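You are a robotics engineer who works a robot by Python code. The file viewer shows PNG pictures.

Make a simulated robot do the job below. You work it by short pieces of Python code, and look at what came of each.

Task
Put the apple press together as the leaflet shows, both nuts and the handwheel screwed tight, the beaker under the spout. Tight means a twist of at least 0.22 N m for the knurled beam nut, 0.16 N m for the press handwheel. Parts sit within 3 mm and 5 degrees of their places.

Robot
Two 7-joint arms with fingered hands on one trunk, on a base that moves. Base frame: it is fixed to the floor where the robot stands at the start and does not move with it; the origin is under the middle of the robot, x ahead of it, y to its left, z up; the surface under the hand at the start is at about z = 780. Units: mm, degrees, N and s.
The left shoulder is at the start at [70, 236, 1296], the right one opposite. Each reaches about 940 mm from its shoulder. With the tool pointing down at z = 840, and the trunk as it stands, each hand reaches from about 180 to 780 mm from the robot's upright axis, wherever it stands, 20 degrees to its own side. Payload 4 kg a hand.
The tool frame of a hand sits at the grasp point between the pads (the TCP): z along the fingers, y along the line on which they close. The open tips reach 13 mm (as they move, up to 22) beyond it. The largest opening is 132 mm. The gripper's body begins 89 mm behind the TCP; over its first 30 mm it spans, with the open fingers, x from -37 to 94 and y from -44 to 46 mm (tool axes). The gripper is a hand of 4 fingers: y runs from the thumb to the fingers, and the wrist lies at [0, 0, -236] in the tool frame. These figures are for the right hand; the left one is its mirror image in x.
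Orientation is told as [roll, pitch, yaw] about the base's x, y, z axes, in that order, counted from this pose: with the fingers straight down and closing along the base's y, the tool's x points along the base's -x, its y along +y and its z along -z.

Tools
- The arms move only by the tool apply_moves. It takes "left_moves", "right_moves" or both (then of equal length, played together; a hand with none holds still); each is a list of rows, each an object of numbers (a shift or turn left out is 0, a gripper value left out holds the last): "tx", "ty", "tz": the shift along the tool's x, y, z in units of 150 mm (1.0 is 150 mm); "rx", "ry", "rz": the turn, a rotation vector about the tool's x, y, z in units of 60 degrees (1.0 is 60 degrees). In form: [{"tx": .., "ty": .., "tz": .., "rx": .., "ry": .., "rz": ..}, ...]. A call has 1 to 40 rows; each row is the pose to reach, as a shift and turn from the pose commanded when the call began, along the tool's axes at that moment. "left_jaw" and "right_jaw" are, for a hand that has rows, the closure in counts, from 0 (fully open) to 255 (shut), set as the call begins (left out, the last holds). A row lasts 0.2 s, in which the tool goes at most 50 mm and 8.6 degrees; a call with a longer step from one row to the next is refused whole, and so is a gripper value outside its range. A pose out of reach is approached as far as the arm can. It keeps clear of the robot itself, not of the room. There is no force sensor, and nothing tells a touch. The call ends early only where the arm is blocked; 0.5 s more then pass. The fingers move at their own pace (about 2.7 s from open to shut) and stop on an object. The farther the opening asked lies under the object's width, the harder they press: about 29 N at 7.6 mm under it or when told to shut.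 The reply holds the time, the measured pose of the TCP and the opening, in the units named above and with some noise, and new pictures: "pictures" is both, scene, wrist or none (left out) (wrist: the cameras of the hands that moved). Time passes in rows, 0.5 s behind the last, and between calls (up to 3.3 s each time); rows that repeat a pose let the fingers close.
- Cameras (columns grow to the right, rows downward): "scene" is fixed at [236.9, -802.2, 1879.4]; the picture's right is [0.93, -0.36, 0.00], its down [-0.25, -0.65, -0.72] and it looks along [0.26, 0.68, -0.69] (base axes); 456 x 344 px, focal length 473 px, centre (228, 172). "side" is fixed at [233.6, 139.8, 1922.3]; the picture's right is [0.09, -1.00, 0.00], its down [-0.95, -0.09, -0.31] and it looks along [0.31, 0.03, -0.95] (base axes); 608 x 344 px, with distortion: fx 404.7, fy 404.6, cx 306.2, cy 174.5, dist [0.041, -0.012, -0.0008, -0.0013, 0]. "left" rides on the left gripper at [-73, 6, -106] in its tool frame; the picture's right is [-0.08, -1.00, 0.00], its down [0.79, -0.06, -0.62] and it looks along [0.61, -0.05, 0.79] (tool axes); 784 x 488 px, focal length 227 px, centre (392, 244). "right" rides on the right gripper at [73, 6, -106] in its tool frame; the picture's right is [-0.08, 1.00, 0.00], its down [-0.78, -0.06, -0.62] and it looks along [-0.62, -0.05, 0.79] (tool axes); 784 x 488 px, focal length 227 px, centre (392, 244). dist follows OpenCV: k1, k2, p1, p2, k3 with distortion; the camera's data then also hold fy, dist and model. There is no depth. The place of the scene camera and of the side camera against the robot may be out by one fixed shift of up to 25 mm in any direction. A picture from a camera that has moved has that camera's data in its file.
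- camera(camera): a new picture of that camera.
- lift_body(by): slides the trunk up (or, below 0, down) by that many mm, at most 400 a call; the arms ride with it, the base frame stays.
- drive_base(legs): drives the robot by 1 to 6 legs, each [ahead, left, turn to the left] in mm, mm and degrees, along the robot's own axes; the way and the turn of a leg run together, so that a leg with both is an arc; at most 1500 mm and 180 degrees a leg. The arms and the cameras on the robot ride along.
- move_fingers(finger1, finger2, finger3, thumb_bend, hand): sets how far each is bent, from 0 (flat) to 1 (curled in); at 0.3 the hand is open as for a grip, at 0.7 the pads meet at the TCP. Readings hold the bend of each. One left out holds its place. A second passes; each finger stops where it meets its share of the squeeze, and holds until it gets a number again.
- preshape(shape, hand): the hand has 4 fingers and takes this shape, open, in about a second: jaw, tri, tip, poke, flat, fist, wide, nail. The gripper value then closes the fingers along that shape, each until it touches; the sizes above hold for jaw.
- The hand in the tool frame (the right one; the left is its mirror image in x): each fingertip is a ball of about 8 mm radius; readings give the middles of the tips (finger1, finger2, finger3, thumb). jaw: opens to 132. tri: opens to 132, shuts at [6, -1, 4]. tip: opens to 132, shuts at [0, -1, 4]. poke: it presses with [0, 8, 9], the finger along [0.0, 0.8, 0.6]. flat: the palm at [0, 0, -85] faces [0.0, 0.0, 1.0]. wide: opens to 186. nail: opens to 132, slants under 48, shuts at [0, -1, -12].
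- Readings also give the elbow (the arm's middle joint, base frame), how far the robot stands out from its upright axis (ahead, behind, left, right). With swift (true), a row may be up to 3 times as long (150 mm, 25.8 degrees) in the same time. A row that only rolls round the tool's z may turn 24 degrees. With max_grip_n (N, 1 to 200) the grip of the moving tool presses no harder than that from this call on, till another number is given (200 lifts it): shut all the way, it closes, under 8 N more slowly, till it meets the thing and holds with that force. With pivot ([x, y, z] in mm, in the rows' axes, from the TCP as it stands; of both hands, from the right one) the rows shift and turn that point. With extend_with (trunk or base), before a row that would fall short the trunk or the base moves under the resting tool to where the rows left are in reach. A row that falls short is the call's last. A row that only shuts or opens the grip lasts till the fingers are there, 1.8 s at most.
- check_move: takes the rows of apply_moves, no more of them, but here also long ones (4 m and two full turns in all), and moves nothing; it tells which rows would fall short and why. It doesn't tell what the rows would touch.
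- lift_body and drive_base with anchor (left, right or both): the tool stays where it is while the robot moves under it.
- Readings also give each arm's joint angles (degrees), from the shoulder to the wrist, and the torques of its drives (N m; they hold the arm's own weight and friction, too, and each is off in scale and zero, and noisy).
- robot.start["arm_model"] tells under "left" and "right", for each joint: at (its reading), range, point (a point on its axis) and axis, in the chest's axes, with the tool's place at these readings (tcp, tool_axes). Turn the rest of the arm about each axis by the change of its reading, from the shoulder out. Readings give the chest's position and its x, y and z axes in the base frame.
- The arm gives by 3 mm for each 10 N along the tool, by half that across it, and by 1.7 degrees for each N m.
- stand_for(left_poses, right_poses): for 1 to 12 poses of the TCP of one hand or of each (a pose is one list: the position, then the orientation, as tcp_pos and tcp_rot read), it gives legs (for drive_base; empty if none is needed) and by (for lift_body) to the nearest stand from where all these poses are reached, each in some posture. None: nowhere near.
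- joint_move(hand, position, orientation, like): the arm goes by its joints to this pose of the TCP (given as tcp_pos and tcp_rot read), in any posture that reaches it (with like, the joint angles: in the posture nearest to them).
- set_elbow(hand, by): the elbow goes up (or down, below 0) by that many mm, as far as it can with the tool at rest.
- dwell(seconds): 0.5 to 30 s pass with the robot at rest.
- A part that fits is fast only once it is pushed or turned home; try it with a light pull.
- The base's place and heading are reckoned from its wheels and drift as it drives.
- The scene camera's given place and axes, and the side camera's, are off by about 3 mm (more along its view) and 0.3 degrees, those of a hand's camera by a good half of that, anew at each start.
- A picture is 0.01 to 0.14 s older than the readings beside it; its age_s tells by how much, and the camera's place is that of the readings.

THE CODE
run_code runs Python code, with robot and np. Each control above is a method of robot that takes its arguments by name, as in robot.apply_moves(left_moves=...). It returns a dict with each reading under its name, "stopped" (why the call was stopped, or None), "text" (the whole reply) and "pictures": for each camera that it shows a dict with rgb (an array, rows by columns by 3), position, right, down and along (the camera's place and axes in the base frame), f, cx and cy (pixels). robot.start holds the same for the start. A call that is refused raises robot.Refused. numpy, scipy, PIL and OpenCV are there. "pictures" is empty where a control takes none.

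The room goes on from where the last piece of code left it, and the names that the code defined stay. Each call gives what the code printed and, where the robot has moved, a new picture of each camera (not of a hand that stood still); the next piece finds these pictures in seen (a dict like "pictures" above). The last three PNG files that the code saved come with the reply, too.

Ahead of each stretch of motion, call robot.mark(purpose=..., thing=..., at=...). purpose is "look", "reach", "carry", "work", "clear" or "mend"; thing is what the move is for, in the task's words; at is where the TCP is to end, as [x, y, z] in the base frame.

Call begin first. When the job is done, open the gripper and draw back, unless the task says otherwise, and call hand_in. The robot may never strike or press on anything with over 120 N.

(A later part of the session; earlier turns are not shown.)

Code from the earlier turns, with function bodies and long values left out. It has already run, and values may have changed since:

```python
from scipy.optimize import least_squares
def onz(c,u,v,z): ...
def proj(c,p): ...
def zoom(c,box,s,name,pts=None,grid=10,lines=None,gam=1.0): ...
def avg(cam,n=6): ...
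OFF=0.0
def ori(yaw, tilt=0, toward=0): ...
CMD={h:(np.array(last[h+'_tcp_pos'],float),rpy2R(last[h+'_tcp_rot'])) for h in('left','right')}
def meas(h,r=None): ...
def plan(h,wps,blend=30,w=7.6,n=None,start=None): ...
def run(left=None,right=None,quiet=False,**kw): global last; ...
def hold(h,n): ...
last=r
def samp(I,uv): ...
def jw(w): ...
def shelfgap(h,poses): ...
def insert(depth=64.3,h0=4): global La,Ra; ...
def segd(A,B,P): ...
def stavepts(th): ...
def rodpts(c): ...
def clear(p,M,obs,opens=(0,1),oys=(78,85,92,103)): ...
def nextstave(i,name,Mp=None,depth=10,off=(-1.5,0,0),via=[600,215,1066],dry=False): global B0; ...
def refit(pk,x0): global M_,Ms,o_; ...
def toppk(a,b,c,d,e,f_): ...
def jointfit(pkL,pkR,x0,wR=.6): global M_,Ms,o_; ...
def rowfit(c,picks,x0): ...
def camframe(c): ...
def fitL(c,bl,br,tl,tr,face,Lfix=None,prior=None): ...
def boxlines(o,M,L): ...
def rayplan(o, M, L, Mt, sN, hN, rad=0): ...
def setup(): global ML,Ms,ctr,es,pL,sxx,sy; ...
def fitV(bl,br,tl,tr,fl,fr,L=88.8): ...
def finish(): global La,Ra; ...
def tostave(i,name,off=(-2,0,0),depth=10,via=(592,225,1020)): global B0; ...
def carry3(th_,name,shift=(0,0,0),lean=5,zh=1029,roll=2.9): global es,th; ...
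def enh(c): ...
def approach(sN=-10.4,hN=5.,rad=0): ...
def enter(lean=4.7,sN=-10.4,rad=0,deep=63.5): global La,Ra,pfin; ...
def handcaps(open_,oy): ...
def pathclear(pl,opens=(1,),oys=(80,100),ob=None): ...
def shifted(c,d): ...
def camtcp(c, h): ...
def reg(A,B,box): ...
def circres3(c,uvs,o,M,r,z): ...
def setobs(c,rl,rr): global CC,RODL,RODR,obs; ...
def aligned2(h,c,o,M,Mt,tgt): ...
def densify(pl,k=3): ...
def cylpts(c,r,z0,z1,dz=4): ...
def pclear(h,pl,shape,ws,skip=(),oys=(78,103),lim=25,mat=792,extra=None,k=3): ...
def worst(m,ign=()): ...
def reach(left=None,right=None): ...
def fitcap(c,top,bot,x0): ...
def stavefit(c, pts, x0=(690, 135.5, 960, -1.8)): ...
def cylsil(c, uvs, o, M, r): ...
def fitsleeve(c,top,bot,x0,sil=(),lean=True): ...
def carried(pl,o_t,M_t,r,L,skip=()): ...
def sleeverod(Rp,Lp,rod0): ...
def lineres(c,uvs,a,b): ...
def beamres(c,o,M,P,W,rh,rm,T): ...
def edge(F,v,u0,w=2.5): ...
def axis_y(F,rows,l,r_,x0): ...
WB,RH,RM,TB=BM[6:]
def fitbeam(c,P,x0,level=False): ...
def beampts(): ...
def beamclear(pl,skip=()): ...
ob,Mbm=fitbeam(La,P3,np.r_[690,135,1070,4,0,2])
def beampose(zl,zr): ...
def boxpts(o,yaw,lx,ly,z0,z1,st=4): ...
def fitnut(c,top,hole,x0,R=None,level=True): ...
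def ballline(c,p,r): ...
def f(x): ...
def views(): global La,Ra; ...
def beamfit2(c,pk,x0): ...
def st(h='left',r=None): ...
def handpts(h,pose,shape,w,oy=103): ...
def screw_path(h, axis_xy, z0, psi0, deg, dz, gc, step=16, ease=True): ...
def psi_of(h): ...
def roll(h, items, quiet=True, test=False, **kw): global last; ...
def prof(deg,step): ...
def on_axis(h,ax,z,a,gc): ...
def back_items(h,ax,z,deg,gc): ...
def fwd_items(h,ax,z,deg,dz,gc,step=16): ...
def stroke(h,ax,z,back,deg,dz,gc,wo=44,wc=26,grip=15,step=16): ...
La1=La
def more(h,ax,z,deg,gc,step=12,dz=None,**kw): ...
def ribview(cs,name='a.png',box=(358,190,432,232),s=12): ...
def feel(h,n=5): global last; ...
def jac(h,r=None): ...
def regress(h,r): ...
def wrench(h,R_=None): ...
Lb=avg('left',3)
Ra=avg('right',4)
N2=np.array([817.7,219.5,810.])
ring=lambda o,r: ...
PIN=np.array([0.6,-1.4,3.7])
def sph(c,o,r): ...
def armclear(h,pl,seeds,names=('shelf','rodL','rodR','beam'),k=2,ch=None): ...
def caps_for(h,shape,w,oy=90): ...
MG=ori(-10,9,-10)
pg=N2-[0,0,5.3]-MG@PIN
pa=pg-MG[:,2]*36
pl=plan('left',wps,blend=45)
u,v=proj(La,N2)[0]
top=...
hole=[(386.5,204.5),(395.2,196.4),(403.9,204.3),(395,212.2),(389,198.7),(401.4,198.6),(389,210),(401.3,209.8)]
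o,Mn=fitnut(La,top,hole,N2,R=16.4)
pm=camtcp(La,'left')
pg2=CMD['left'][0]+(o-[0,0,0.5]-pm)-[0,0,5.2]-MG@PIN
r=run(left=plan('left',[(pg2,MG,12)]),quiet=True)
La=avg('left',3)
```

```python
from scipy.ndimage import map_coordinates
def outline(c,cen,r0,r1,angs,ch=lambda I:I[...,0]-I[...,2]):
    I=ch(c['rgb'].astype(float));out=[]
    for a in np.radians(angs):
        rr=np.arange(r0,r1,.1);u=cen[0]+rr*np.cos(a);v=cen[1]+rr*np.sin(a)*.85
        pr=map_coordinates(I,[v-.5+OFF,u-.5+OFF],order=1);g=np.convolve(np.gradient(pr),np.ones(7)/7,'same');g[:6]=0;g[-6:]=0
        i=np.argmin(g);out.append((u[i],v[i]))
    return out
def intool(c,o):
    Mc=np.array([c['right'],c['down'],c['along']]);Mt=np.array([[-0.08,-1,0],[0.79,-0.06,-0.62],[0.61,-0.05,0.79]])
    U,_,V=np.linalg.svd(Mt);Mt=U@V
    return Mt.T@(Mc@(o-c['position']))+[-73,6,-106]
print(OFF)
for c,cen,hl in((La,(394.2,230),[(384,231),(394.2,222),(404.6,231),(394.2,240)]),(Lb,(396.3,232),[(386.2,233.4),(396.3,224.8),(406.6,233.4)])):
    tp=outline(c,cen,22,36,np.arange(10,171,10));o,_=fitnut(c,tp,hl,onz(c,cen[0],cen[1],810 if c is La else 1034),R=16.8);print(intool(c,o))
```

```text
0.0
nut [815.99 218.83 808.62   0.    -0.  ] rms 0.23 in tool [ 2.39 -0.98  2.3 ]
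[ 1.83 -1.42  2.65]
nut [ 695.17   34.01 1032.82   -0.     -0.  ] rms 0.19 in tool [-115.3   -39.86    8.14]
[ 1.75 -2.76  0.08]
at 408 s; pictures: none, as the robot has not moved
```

```python
pg3=CMD['left'][0]+MG@[0.7,0,2.4]
robot.mark(purpose='reach',thing='second knurled beam nut',at=list(map(float,pg3)))
r=run(left=[(pg3,MG)],quiet=True);st()
r=run(left=hold('left',1),left_jaw=jw(26),max_grip_n=15,quiet=True);st()
La=avg('left',3);zoom(La,(340,170,450,280),7,'a.png',grid=10,gam=.8)
# plan the way back up
ML=ori(20,9,20);RL=np.array([687.5,235.0])
pr=np.r_[RL,1041.5+11.2+9]-ML@PIN
wps=[(pg3-MG[:,2]*36,MG,20),(np.array([802,282,885.]),ori(-10,12,-18)),(np.array([738,350,975.]),ori(2,15,-15)),(np.array([700,312,1072.]),ori(20,10,15)),(pr+[1,12,10],ML),(pr,ML,15)]
pl=plan('left',wps,blend=45);print(len(pl),pr)
print(pclear('left',pl,'tip',[30],oys=(78,103),lim=40))
q=np.array(last['left_joint angles'])
print(armclear('left',pl,[q]));print(carried(pl,np.array([0.6,-1.4,-2]),np.eye(3),17.3,17))
print(reach(left=pl))
```

```text
t 408.4 pos [817.4, 220.7, 808.4] err [ 0.9 -0.1 -0.6] rot [0.1, -9.2, -10.0] rerr [ 0.1 -0.2  0. ] w 48.9 
  q [80.2, -6.4, -135.8, 24.8, -49.1, 28.2, -140.3] tq [31.73, -1.73, 0.07, -6.52, 0.51, -0.18, 0.07] 
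  tips [[-22.4, 101.8, -12.3], [0.3, 32.2, 4.3], [23.7, 99.7, -9.9], [0.4, -33.9, 2.8]]
t 409.9 pos [817.4, 221.3, 808.4] err [ 0.9  0.5 -0.6] rot [0.1, -9.2, -10.0] rerr [ 0.1 -0.2  0. ] w 30.1 
  q [80.2, -6.3, -135.7, 24.9, -49.0, 28.1, -140.4] tq [32.94, -2.56, 0.48, -6.4, 0.39, -0.26, 0.16] 
  tips [[-23.3, 89.7, -2.2], [-0.7, 20.4, 4.3], [23.0, 90.1, -1.7], [-0.5, -25.4, 3.1]]
14 [ 687.03  236.32 1065.45]
{'mat': (12.6, 'f23_0', 0.0), 'board': (27.8, 'th_0', 0.0), 'tray': (22.8, 'th_2', 1.0), 'cage': (28.4, 'palm', 0.7), 's21': (32.2, 'palm', 0.7), 's57': (31.6, 'palm', 0.7), 'leaflet': (19.2, 'cam', 0.0), 'beam': (22.6, 'palm', 4.3), 'shelf': (18.1, 'body', 3.0), 'rodL': (17.2, 'th_0', 12.7), 'slvL': (38.6, 'palm', 3.7)}
{'shelf': (21.5, 'link', 2.5, array([-127.,  -51.,   17.])), 'rodL': (39.7, 'link', 0.0, array([-135.,  -50.,   28.])), 'beam': (37.9, 'link', 0.0, array([-135.,  -50.,   28.]))}
{'board': 23.1, 'rodL': 10.1}
True
at 410 s; pictures: scene, left, side, a.png
```

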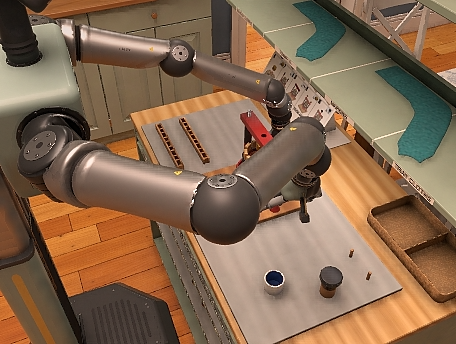

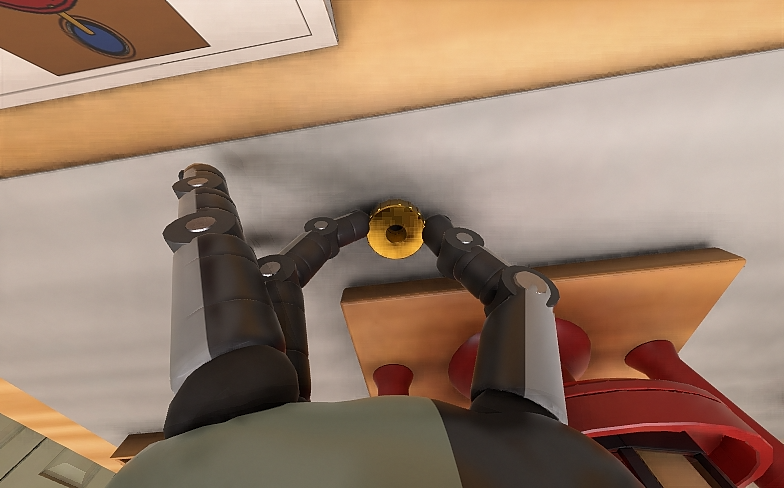

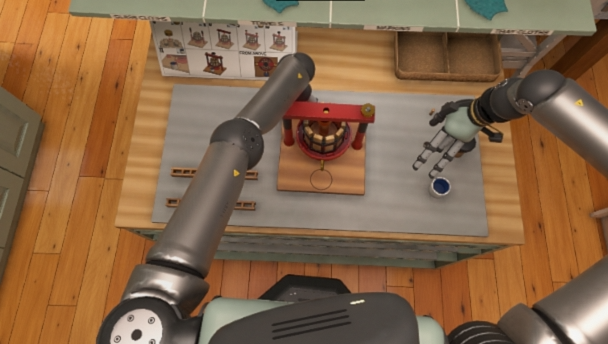

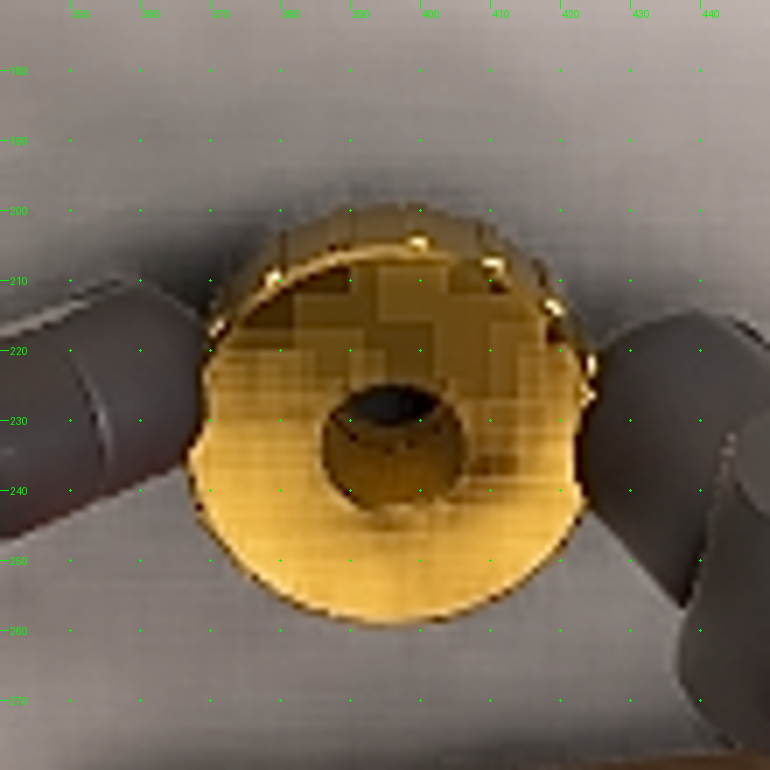

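```python
ML=ori(130,9,130)
pr=np.r_[RL,1041.5+11.2+9]-ML@PIN
wps=[(pg3-MG[:,2]*36,MG,20),(np.array([800,284,885.]),ori(5,12,-15)),(np.array([738,352,975.]),ori(38,14,0)),(np.array([698,325,1076.]),ori(82,9,60)),(pr+[1,14,12],ori(124,9,124)),(pr,ML,15)]
pl=plan('left',wps,blend=45);print(len(pl),pr)
print(pclear('left',pl,'tip',[30],oys=(78,103),lim=40))
q=np.array(last['left_joint angles'])
print(armclear('left',pl,[q]));print(carried(pl,np.array([0.6,-1.4,-2]),np.eye(3),17.3,17))
print(reach(left=pl))
```

```text
24 [ 686.42  234.11 1065.45]
{'mat': (12.8, 'f23_0', 0.0), 'board': (27.8, 'th_0', 0.0), 'tray': (22.8, 'th_2', 1.0), 'cage': (28.4, 'palm', 0.7), 's21': (32.2, 'palm', 0.7), 's57': (31.6, 'palm', 0.7), 'leaflet': (19.2, 'cam', 0.0), 'beam': (23.8, 'body', 3.3), 'shelf': (19.3, 'body', 3.0), 'rodL': (17.2, 'th_0', 23.0), 'slvL': (39.3, 'body', 2.3)}
{'shelf': (21.8, 'link', 2.5, array([-125.,  -53.,   17.])), 'rodL': (39.8, 'link', 0.0, array([-135.,  -50.,   28.])), 'beam': (37.9, 'link', 0.0, array([-135.,  -50.,   28.]))}
{'board': 23.1, 'rodL': 10.1}
True
at 410 s; pictures: scene, side
```

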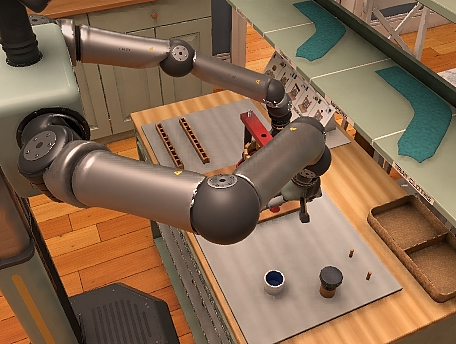

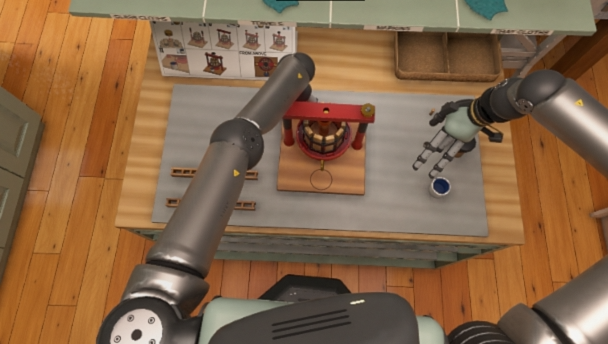

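```python
R_pre=avg('right',6)
robot.mark(purpose='carry',thing='second knurled beam nut',at=list(map(float,pr)))
r=run(left=pl,quiet=True);st();wrench('left')
def views2():
    global La,Ra
    La=avg('left',3);Ra=avg('right',8)
    zoom(La,(340,140,450,270),7,'a.png',grid=10,gam=.8);zoom(Ra,(410,315,454,365),18,'b.png',grid=5,gam=.8)
views2()
```

```text
t 416.0 pos [687.0, 234.0, 1066.2] err [ 0.6 -0.1  0.8] rot [0.1, -9.3, 129.8] rerr [ 0.2  0.3 -0.2] w 29.7 
  q [119.0, 4.1, -131.1, 72.0, -72.9, 41.1, 9.6] tq [29.13, -0.33, 4.08, -6.79, -0.16, -0.16, 0.1] 
  tips [[-23.3, 86.9, -0.3], [-0.2, 20.2, 5.2], [23.1, 89.0, -1.0], [-0.5, -25.4, 3.1]]
hand on thing: F [ 0.41 -0.43 -0.76] Mz -0.018 res [-1.41 -0.98  0.49 -0.39  0.07 -0.12 -0.02]
at 416 s; pictures: scene, left, side, a.png, b.png
```

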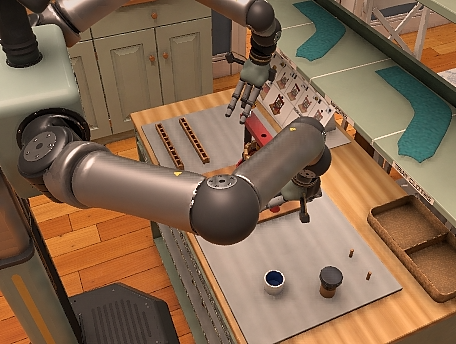

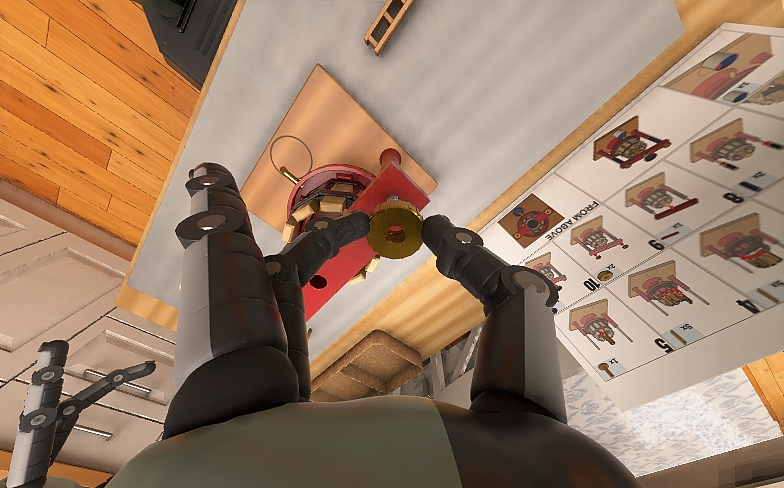

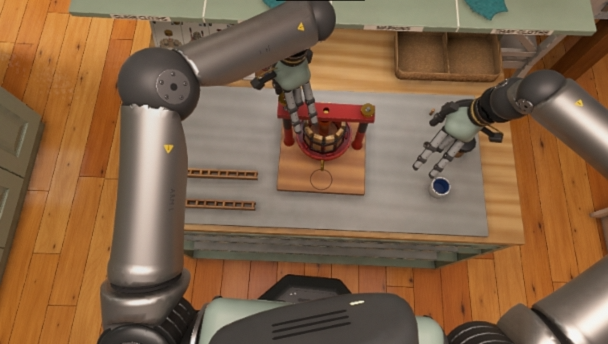

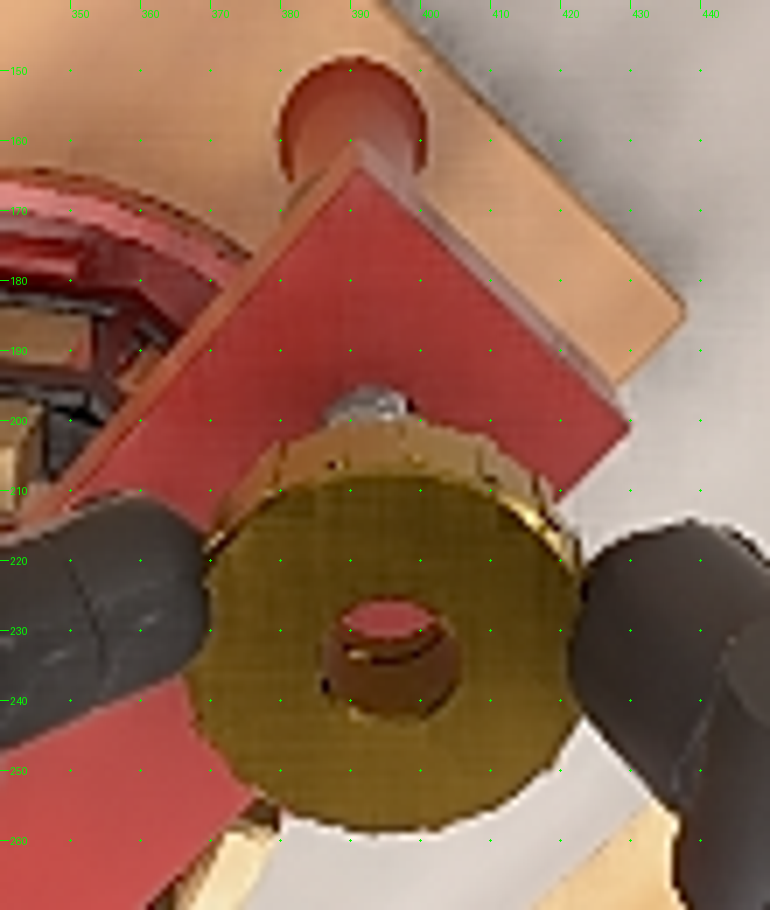

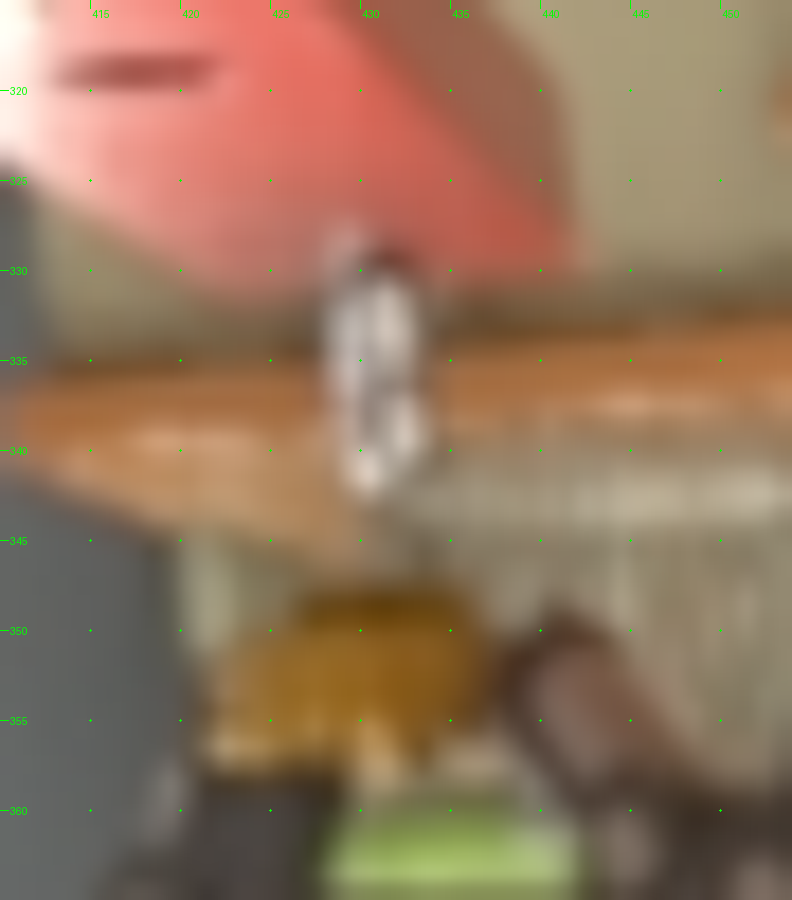

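```python
zoom(La,(300,262,340,300),14,'b.png',grid=5,gam=.8);zoom(La,(375,155,435,215),14,'a.png',grid=5,gam=.8);zoom(La1,(300,150,450,320),6,'c.png',grid=10,gam=.8)
```

```text
at 416 s; pictures: b.png, a.png, c.png
```

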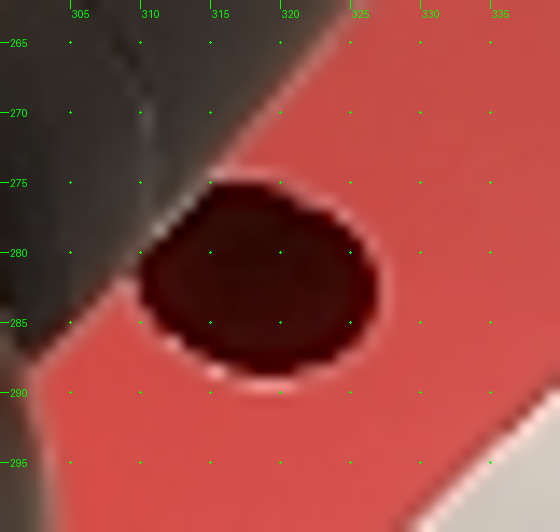

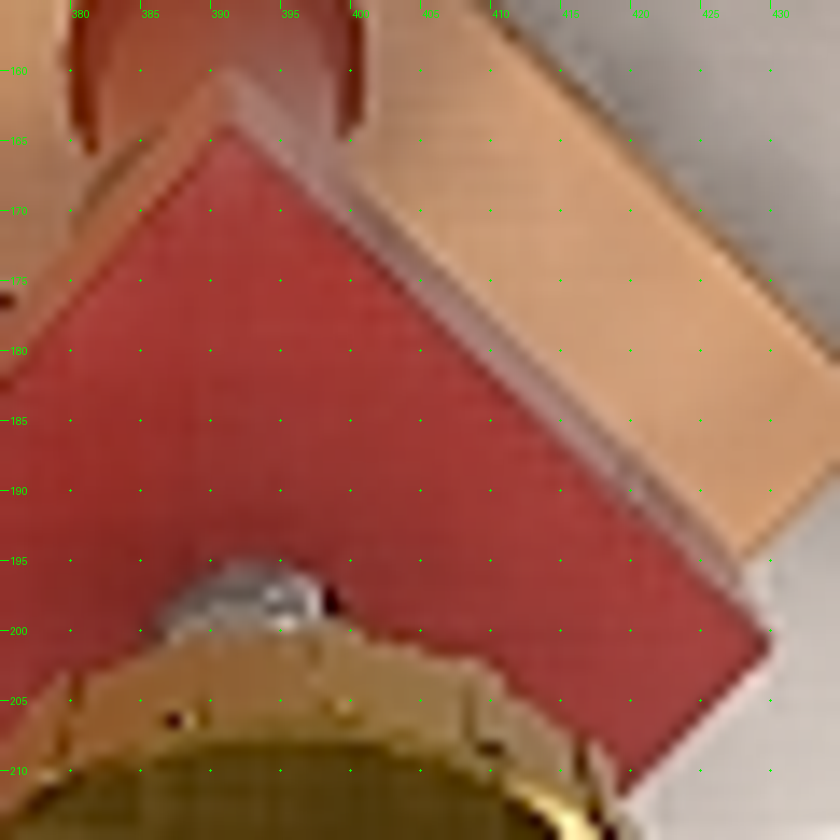

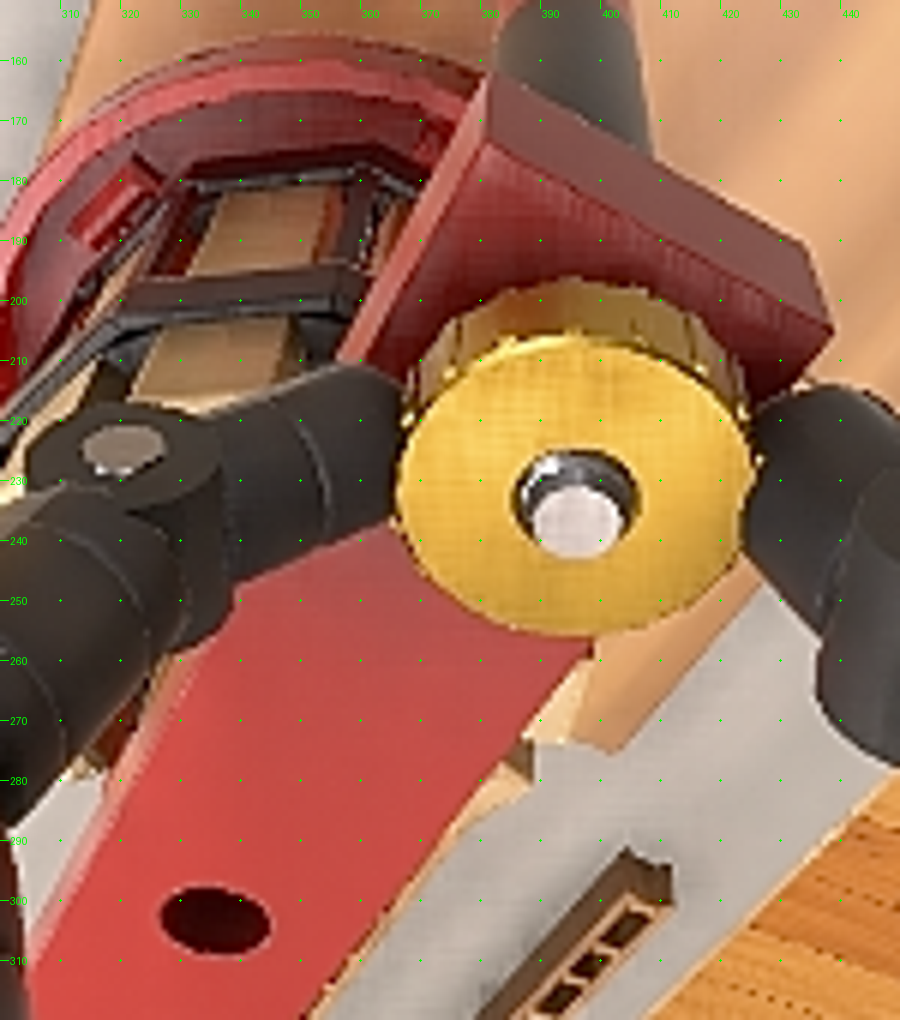

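```python
def on_axis_fit(c,uv,base,ax=np.array([0,0,1.])):
    s=least_squares(lambda x:proj(c,base+ax*x[0])[0]-uv,[20.]);return s.x[0],s.fun
pk=[((20,-120,0),(381.5,173.7)),((-20,-120,0),(438.8,205)),((20,-120,-TB),(381.3,162.5)),((-20,-120,-TB),(434,190.8)),((0,0,0),(335.8,303.4))]
bp1,bM1=beamfit2(La1,pk,[690,135,1017,0,0,2]);rb=bp1+bM1@[0,-100,0]
print('nut top',on_axis_fit(La1,(396,233.3),rb),'rod tip',on_axis_fit(La1,(396,236.8),rb))
tp=[(365.8,232),(368,242),(374,249.5),(383,254.3),(395,256),(407,254),(416,249.3),(422,242),(425.3,230),(420,217),(411,210),(396,206.6),(381,210),(371,218)]
hl=[(385.5,233),(396,224.8),(406.6,233)]
for R in(16.4,16.8): o1,_=fitnut(La1,tp,hl,rb+[0,0,19],R=R);print(R,o1-rb)
print('--')
pk=[((-20,120,0),(391.3,163.9)),((20,120,0),(430.2,200.8)),((-20,120,-TB),(391,159.8)),((0,0,0),(318.3,281.8))]
bp,bM=beamfit2(La,pk,[690,135,1017,0,0,2]);rb=bp+bM@[0,100,0];print('rod',rb)
tp=[(366.7,237),(369,245),(375,252.3),(384,257),(395,258.7),(406,257),(415,252.3),(421,246),(421,222),(414,213.5),(405,209),(395,207.8),(385,209.3),(376,214),(370.5,220)]
hl=[(385.8,234),(395.7,225),(405.8,234),(395.7,243),(388.5,227.8),(403,227.7),(389,240.7),(403,240.3)]
for R in(16.0,16.4,16.8):
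    o,Mn=fitnut(La,tp,hl,rb+[0,0,50],R=R,level=False);print(R,o-rb,'boss',o-Mn[:,2]*16.5-rb)
zoom(La,(340,140,450,270),7,'a.png',grid=10,gam=.8,lines=[ring(rb,5),ring(rb,6),ring(rb+[0,0,22.5],4)])
```

```text
beam [ 690.73  134.53 1017.34    0.31   -0.07    1.42] rms 0.52
nut top (np.float64(18.205744359868117), array([-1.81,  0.02])) rod tip (np.float64(21.527045471523838), array([-1.77,  0.02]))
nut [ 693.82   32.17 1038.47    0.     -0.  ] rms 0.32 in tool [-127.76   -3.32    5.22]
16.4 [ 0.61 -2.39 21.68]
nut [ 692.86   33.66 1036.01    0.     -0.  ] rms 0.32 in tool [-129.09   -3.55    7.94]
16.8 [-0.35 -0.9  19.22]
--
beam [ 692.12  134.23 1017.58   -0.12   -0.02    1.79] rms 0.25
rod [ 688.99  234.18 1017.37]
nut [ 689.96  234.26 1069.93    1.06    0.45] rms 0.39 in tool [ 0.05 -1.45 -3.8 ]
16.0 [ 0.96  0.08 52.56] boss [ 0.83  0.39 36.06]
nut [ 690.98  233.31 1067.11    1.06    0.45] rms 0.39 in tool [ 1.87 -1.63 -1.24]
16.4 [ 1.99 -0.87 49.74] boss [ 1.86 -0.56 33.24]
nut [ 692.01  232.36 1064.29    1.06    0.45] rms 0.39 in tool [ 3.7  -1.82  1.31]
16.8 [ 3.02 -1.82 46.92] boss [ 2.89 -1.51 30.43]
at 416 s; pictures: a.png
```

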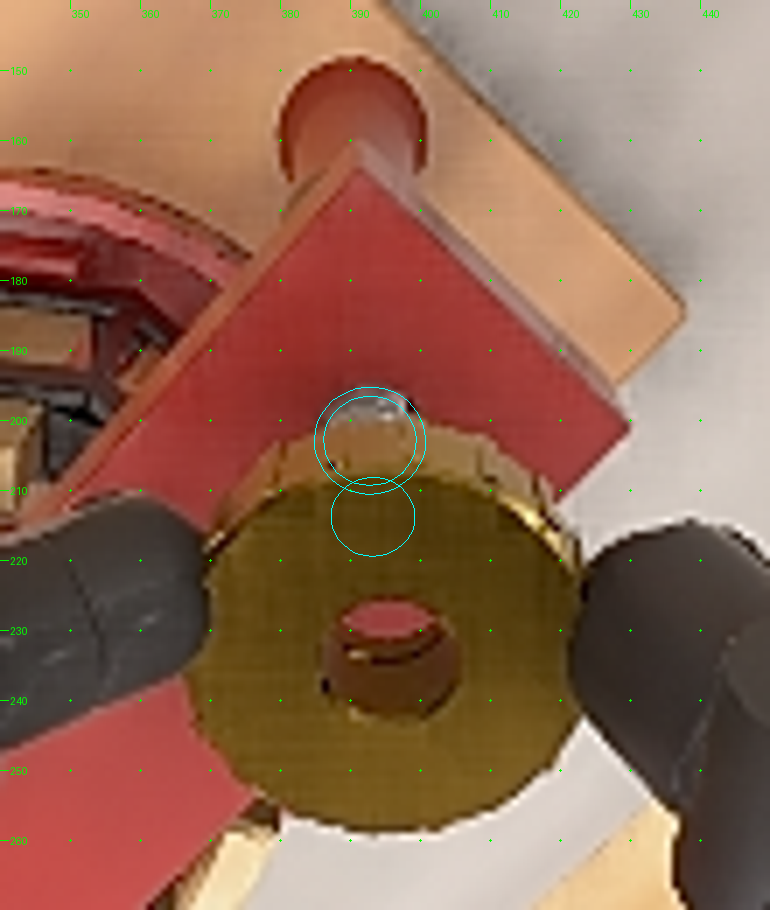

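```python
Ra=avg('right',24)
rbR=np.array([687.6,235,1015.]);d=np.array([431.2,336.])-proj(Ra,rbR+[0,0,12])[0];print(d,proj(Ra,[rbR,rbR+[0,0,22],rbR+[0,0,47]])+d)
c2=dict(Ra);c2['cx']=Ra['cx']+d[0];c2['cy']=Ra['cy']+d[1]
off=np.array([3.2,-2,0]);nt=rbR+off+[0,0,47]
zoom(c2,(410,320,454,365),20,'a.png',grid=5,gam=.8,lines=[ring(rbR,5),ring(rbR+[0,0,22],4.5),ring(nt,17),ring(nt-[0,0,10.5],17),ring(nt-[0,0,15.7],9)])
D=np.clip(128+1.5*(Ra['rgb']-R_pre['rgb']),0,255);zoom(D,(410,320,454,365),20,'b.png',grid=5)
```

```text
[-1.68 -0.27] [[430.45 329.27]
 [431.84 341.75]
 [433.51 356.76]]
at 416 s; pictures: a.png, b.png
```

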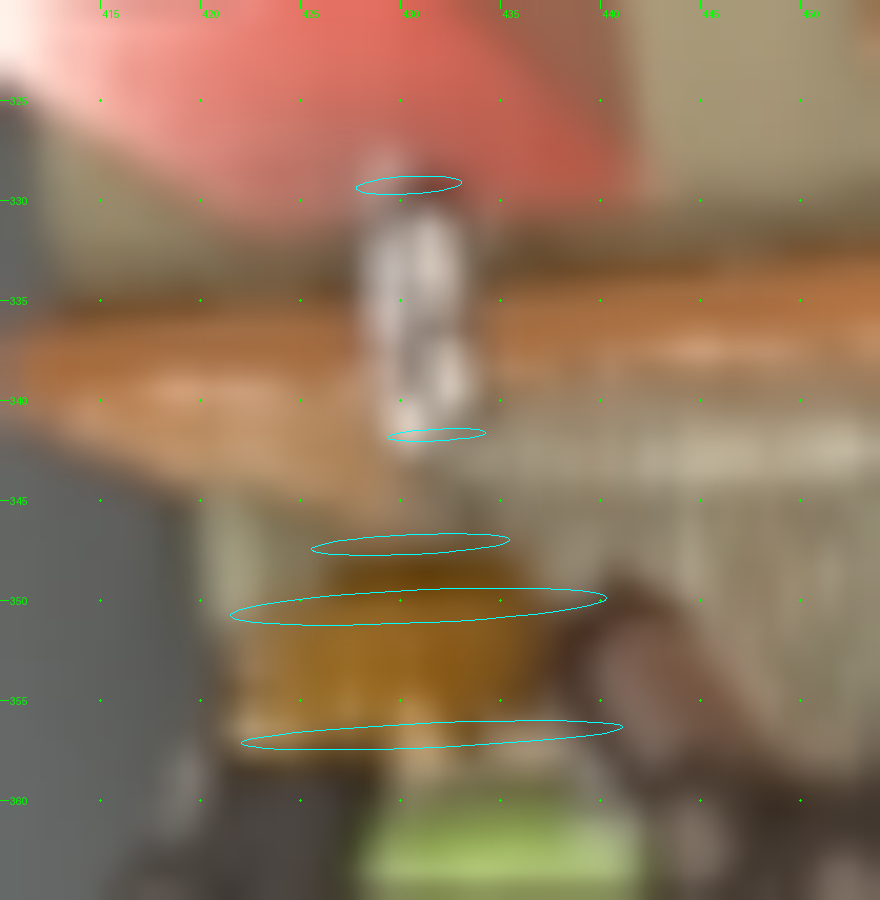

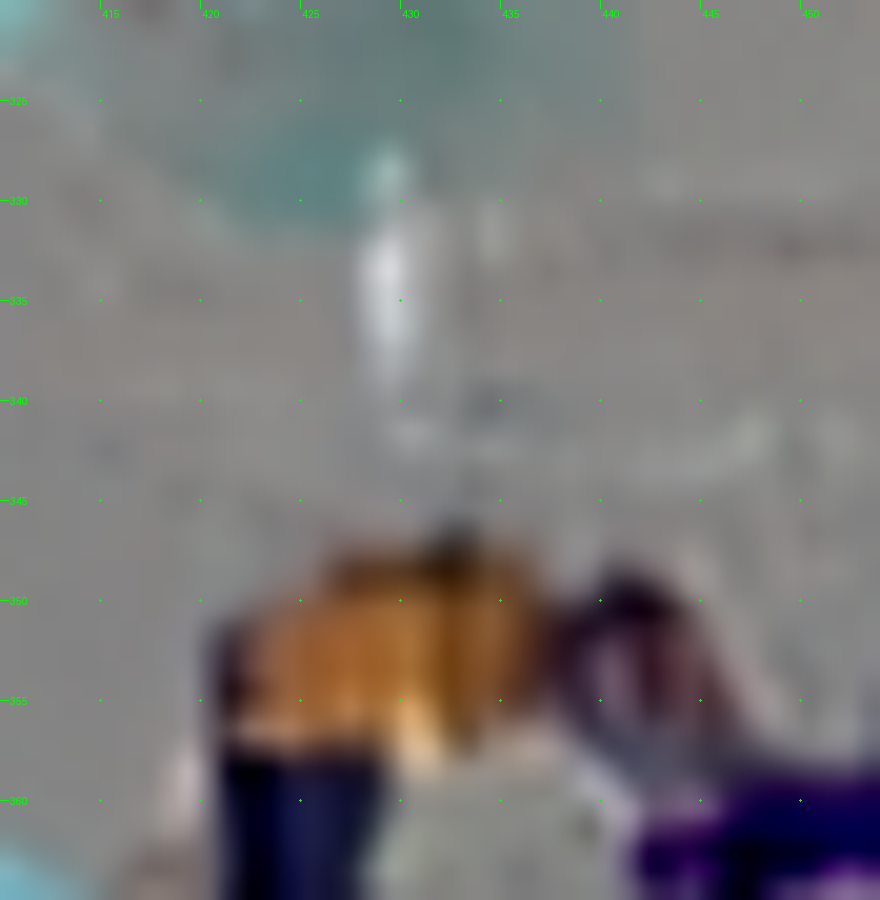

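```python
p,M=CMD['left'];d=np.array([-2.2,1.3,0]);t=p+d+[0,0,-13]
pl=[(p+d*.7+[0,0,-2],M),(p+d+[0,0,-5],M),(p+d+[0,0,-8],M),(p+d+[0,0,-10.5],M),(p+d+[0,0,-12],M),(t,M)]
robot.mark(purpose='carry',thing='second knurled beam nut',at=list(map(float,t)))
r=run(left=pl,quiet=True);st();wrench('left');views2()
```

```text
t 417.4 pos [686.0, 235.6, 1052.4] err [ 1.8  0.2 -0. ] rot [0.1, -9.3, 129.8] rerr [ 0.2  0.3 -0.2] w 29.7 
  q [117.8, 4.8, -130.6, 73.2, -72.1, 39.3, 10.8] tq [29.59, 0.43, 4.04, -6.38, -0.21, -0.33, 0.07] 
  tips [[-23.3, 86.9, -0.3], [-0.2, 20.2, 5.2], [23.1, 89.0, -1.0], [-0.1, -23.3, 3.2]]
hand on thing: F [ 0.84  0.37 -0.58] Mz -0.051 res [-0.84 -0.14  0.23 -0.2   0.01 -0.29 -0.05]
at 417 s; pictures: scene, left, side, a.png, b.png
```

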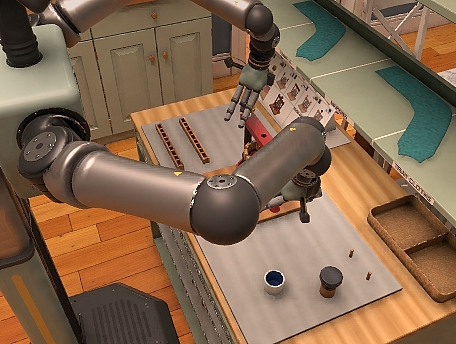

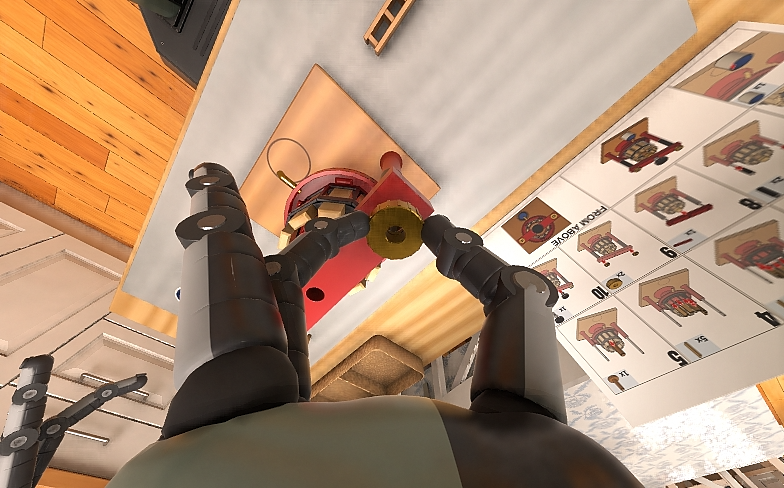

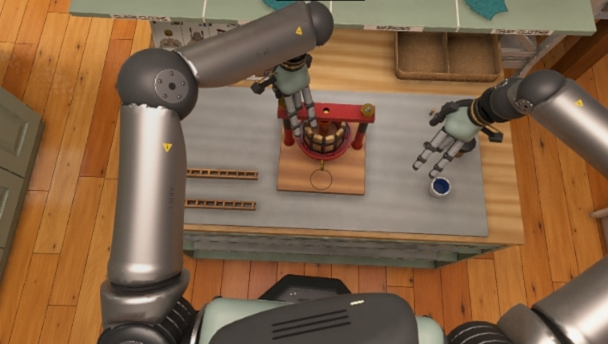

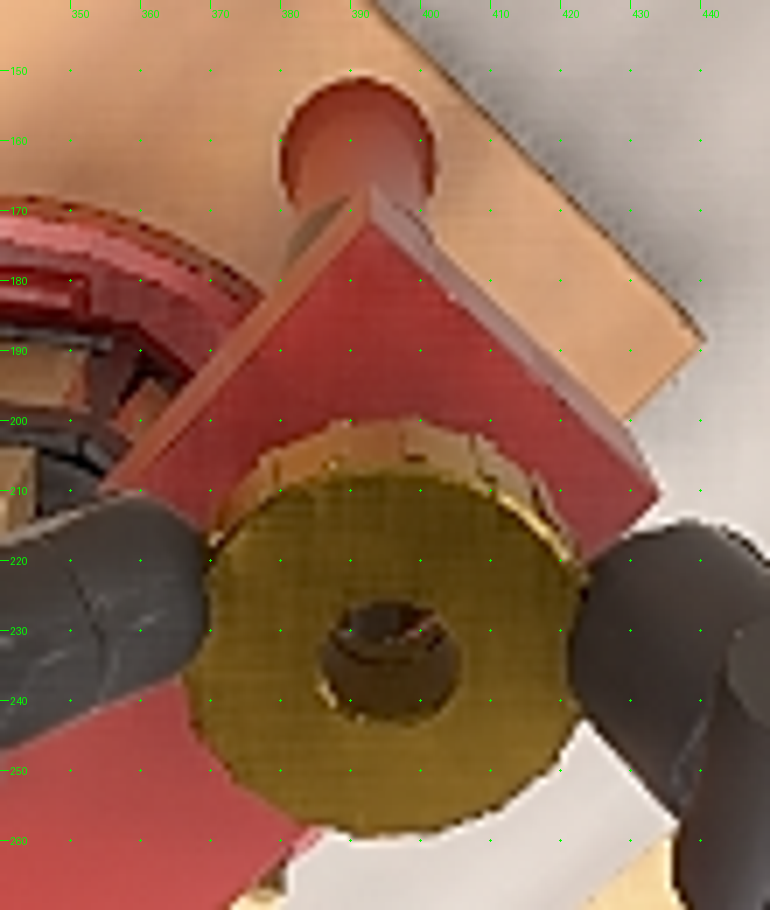

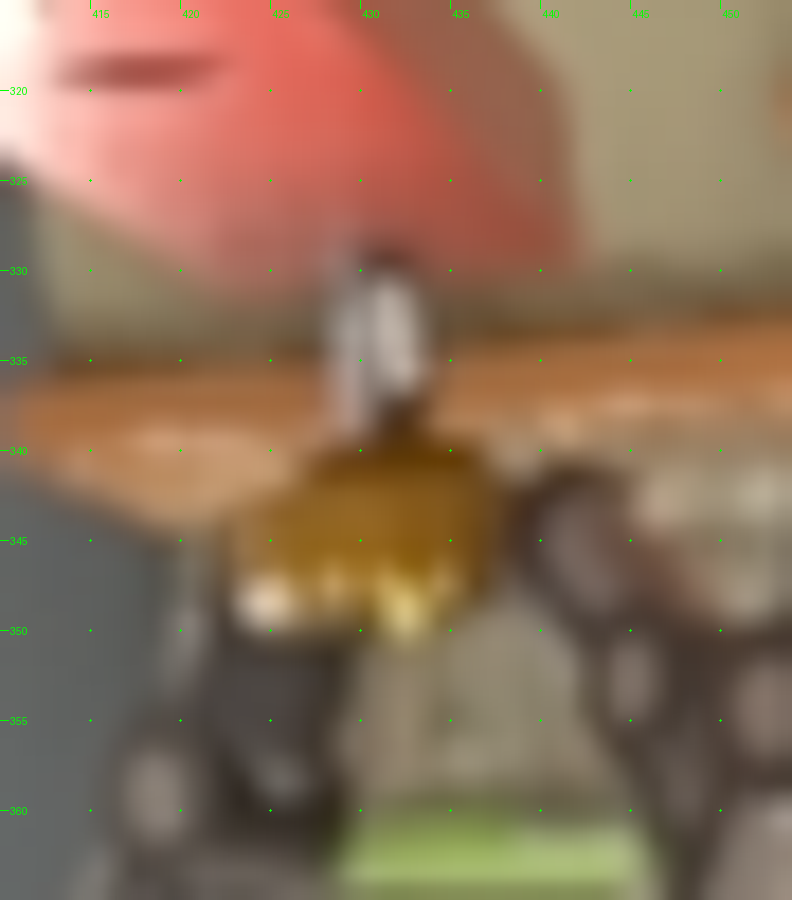

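```python
p,M=CMD['left'];pp=p+M@PIN;print(pp)
AXL=pp[:2].copy()
def pinch_pose(ax,z,psi,tilt,pin=PIN):
    M=ori(psi,tilt,psi);return (np.r_[ax,z]-M@pin,M)
z0=pp[2]
pl=[pinch_pose(AXL,z0+dz,130-a,9) for dz,a in((-1.5,0),(-4,0),(-6.5,2),(-8.5,6),(-10.2,11),(-11.5,16),(-12.5,21),(-13,26),(-13.2,30))]
robot.mark(purpose='work',thing='second knurled beam nut',at=list(map(float,pl[-1][0])))
r=run(left=pl,quiet=True);st();wrench('left');views2()
```

```text
[ 685.3  236.3 1048.7]
t 419.5 pos [684.4, 237.3, 1039.3] err [0.5 1.2 0.1] rot [0.0, -9.2, 100.3] rerr [0.2 0.  0.3] w 29.5 
  q [119.2, 5.3, -131.8, 79.5, -67.4, 33.6, -12.0] tq [27.71, -0.89, 5.35, -5.69, 0.01, 0.22, 0.04] 
  tips [[-23.3, 86.9, -0.3], [-0.2, 20.2, 5.2], [23.1, 89.0, -1.0], [-0.4, -25.2, 2.6]]
hand on thing: F [-1.22 -1.48 -0.16] Mz -0.082 res [-1.38 -1.39  1.2   0.36  0.2   0.31 -0.08]
at 420 s; pictures: scene, left, side, a.png, b.png
```

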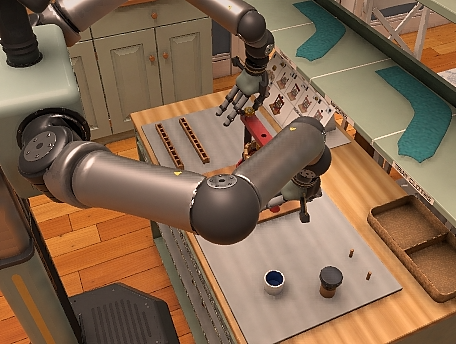

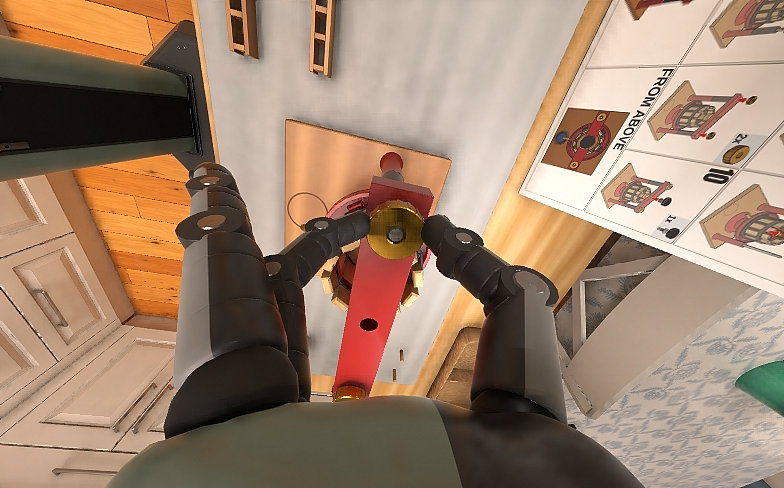

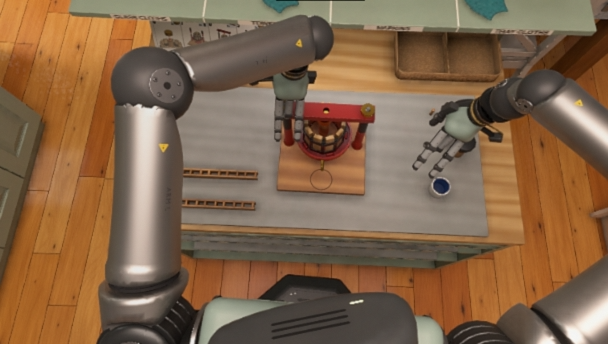

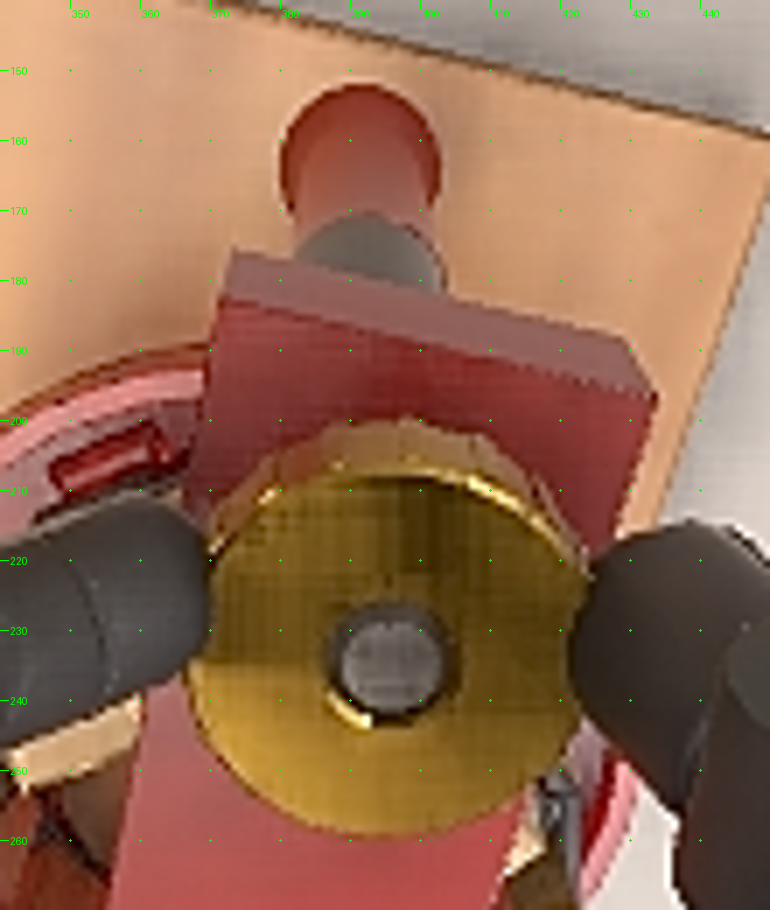

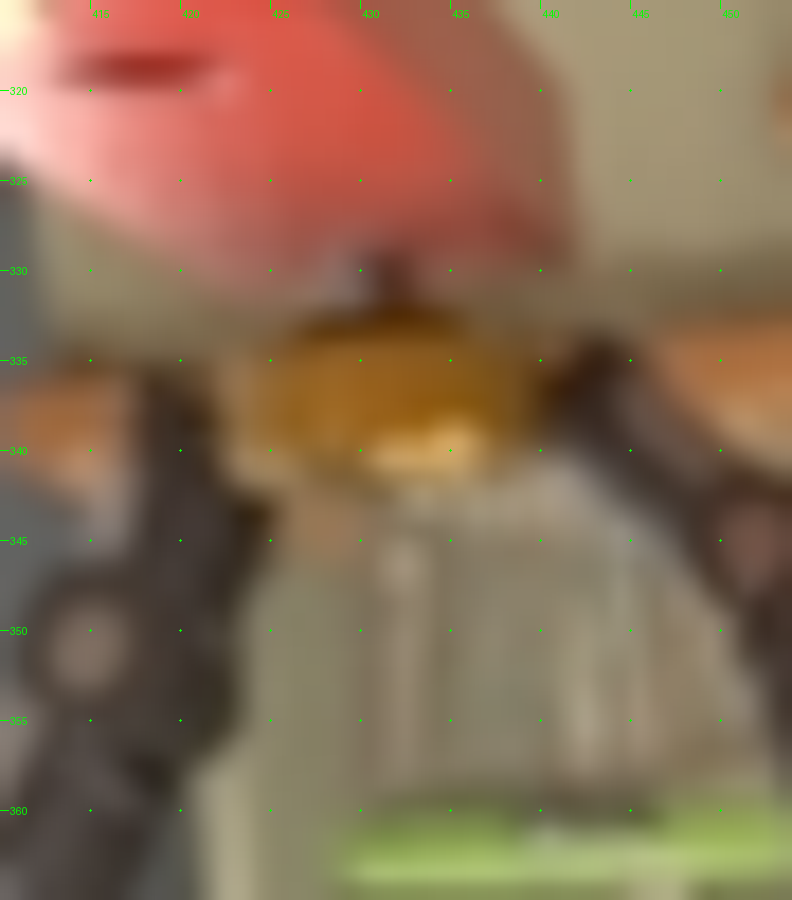

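```python
p,M=CMD['left'];z0=(p+M@PIN)[2]
AXL=AXL+[0.2,0.3]
A=prof(144,7.8);pl=[pinch_pose(AXL,z0-1.0*min(1,a/20)-1.5*a/360,100-a,9*(1-np.clip((a-20)/90,0,1))) for a in A]
print(len(pl),reach(left=pl),pclear('left',pl,'tip',[30],oys=(78,90),lim=30,skip=('rodL',)))
robot.mark(purpose='work',thing='second knurled beam nut',at=list(map(float,pl[-1][0])))
r=run(left=pl,quiet=True);st();wrench('left');views2()
```

```text
20 True {'beam': (8.9, 'f2_0', 18.0)}
t 424.0 pos [688.8, 234.3, 1038.8] err [ 1.9 -2.9  1.2] rot [0.0, -0.5, -44.4] rerr [-0.3 -0.4 -0.4] w 29.5 
  q [119.9, 14.0, -129.9, 85.6, -59.4, 30.7, -154.4] tq [25.6, 0.54, 2.02, -2.92, -2.56, 0.8, 0.08] 
  tips [[-23.3, 86.9, -0.3], [-0.2, 20.2, 5.2], [23.1, 89.0, -1.0], [-0.4, -25.2, 2.6]]
hand on thing: F [-6.86  7.67 -0.67] Mz -0.039 res [-1.92  1.47 -3.69  2.37 -2.7   0.88 -0.04]
at 424 s; pictures: scene, left, side, a.png, b.png
```

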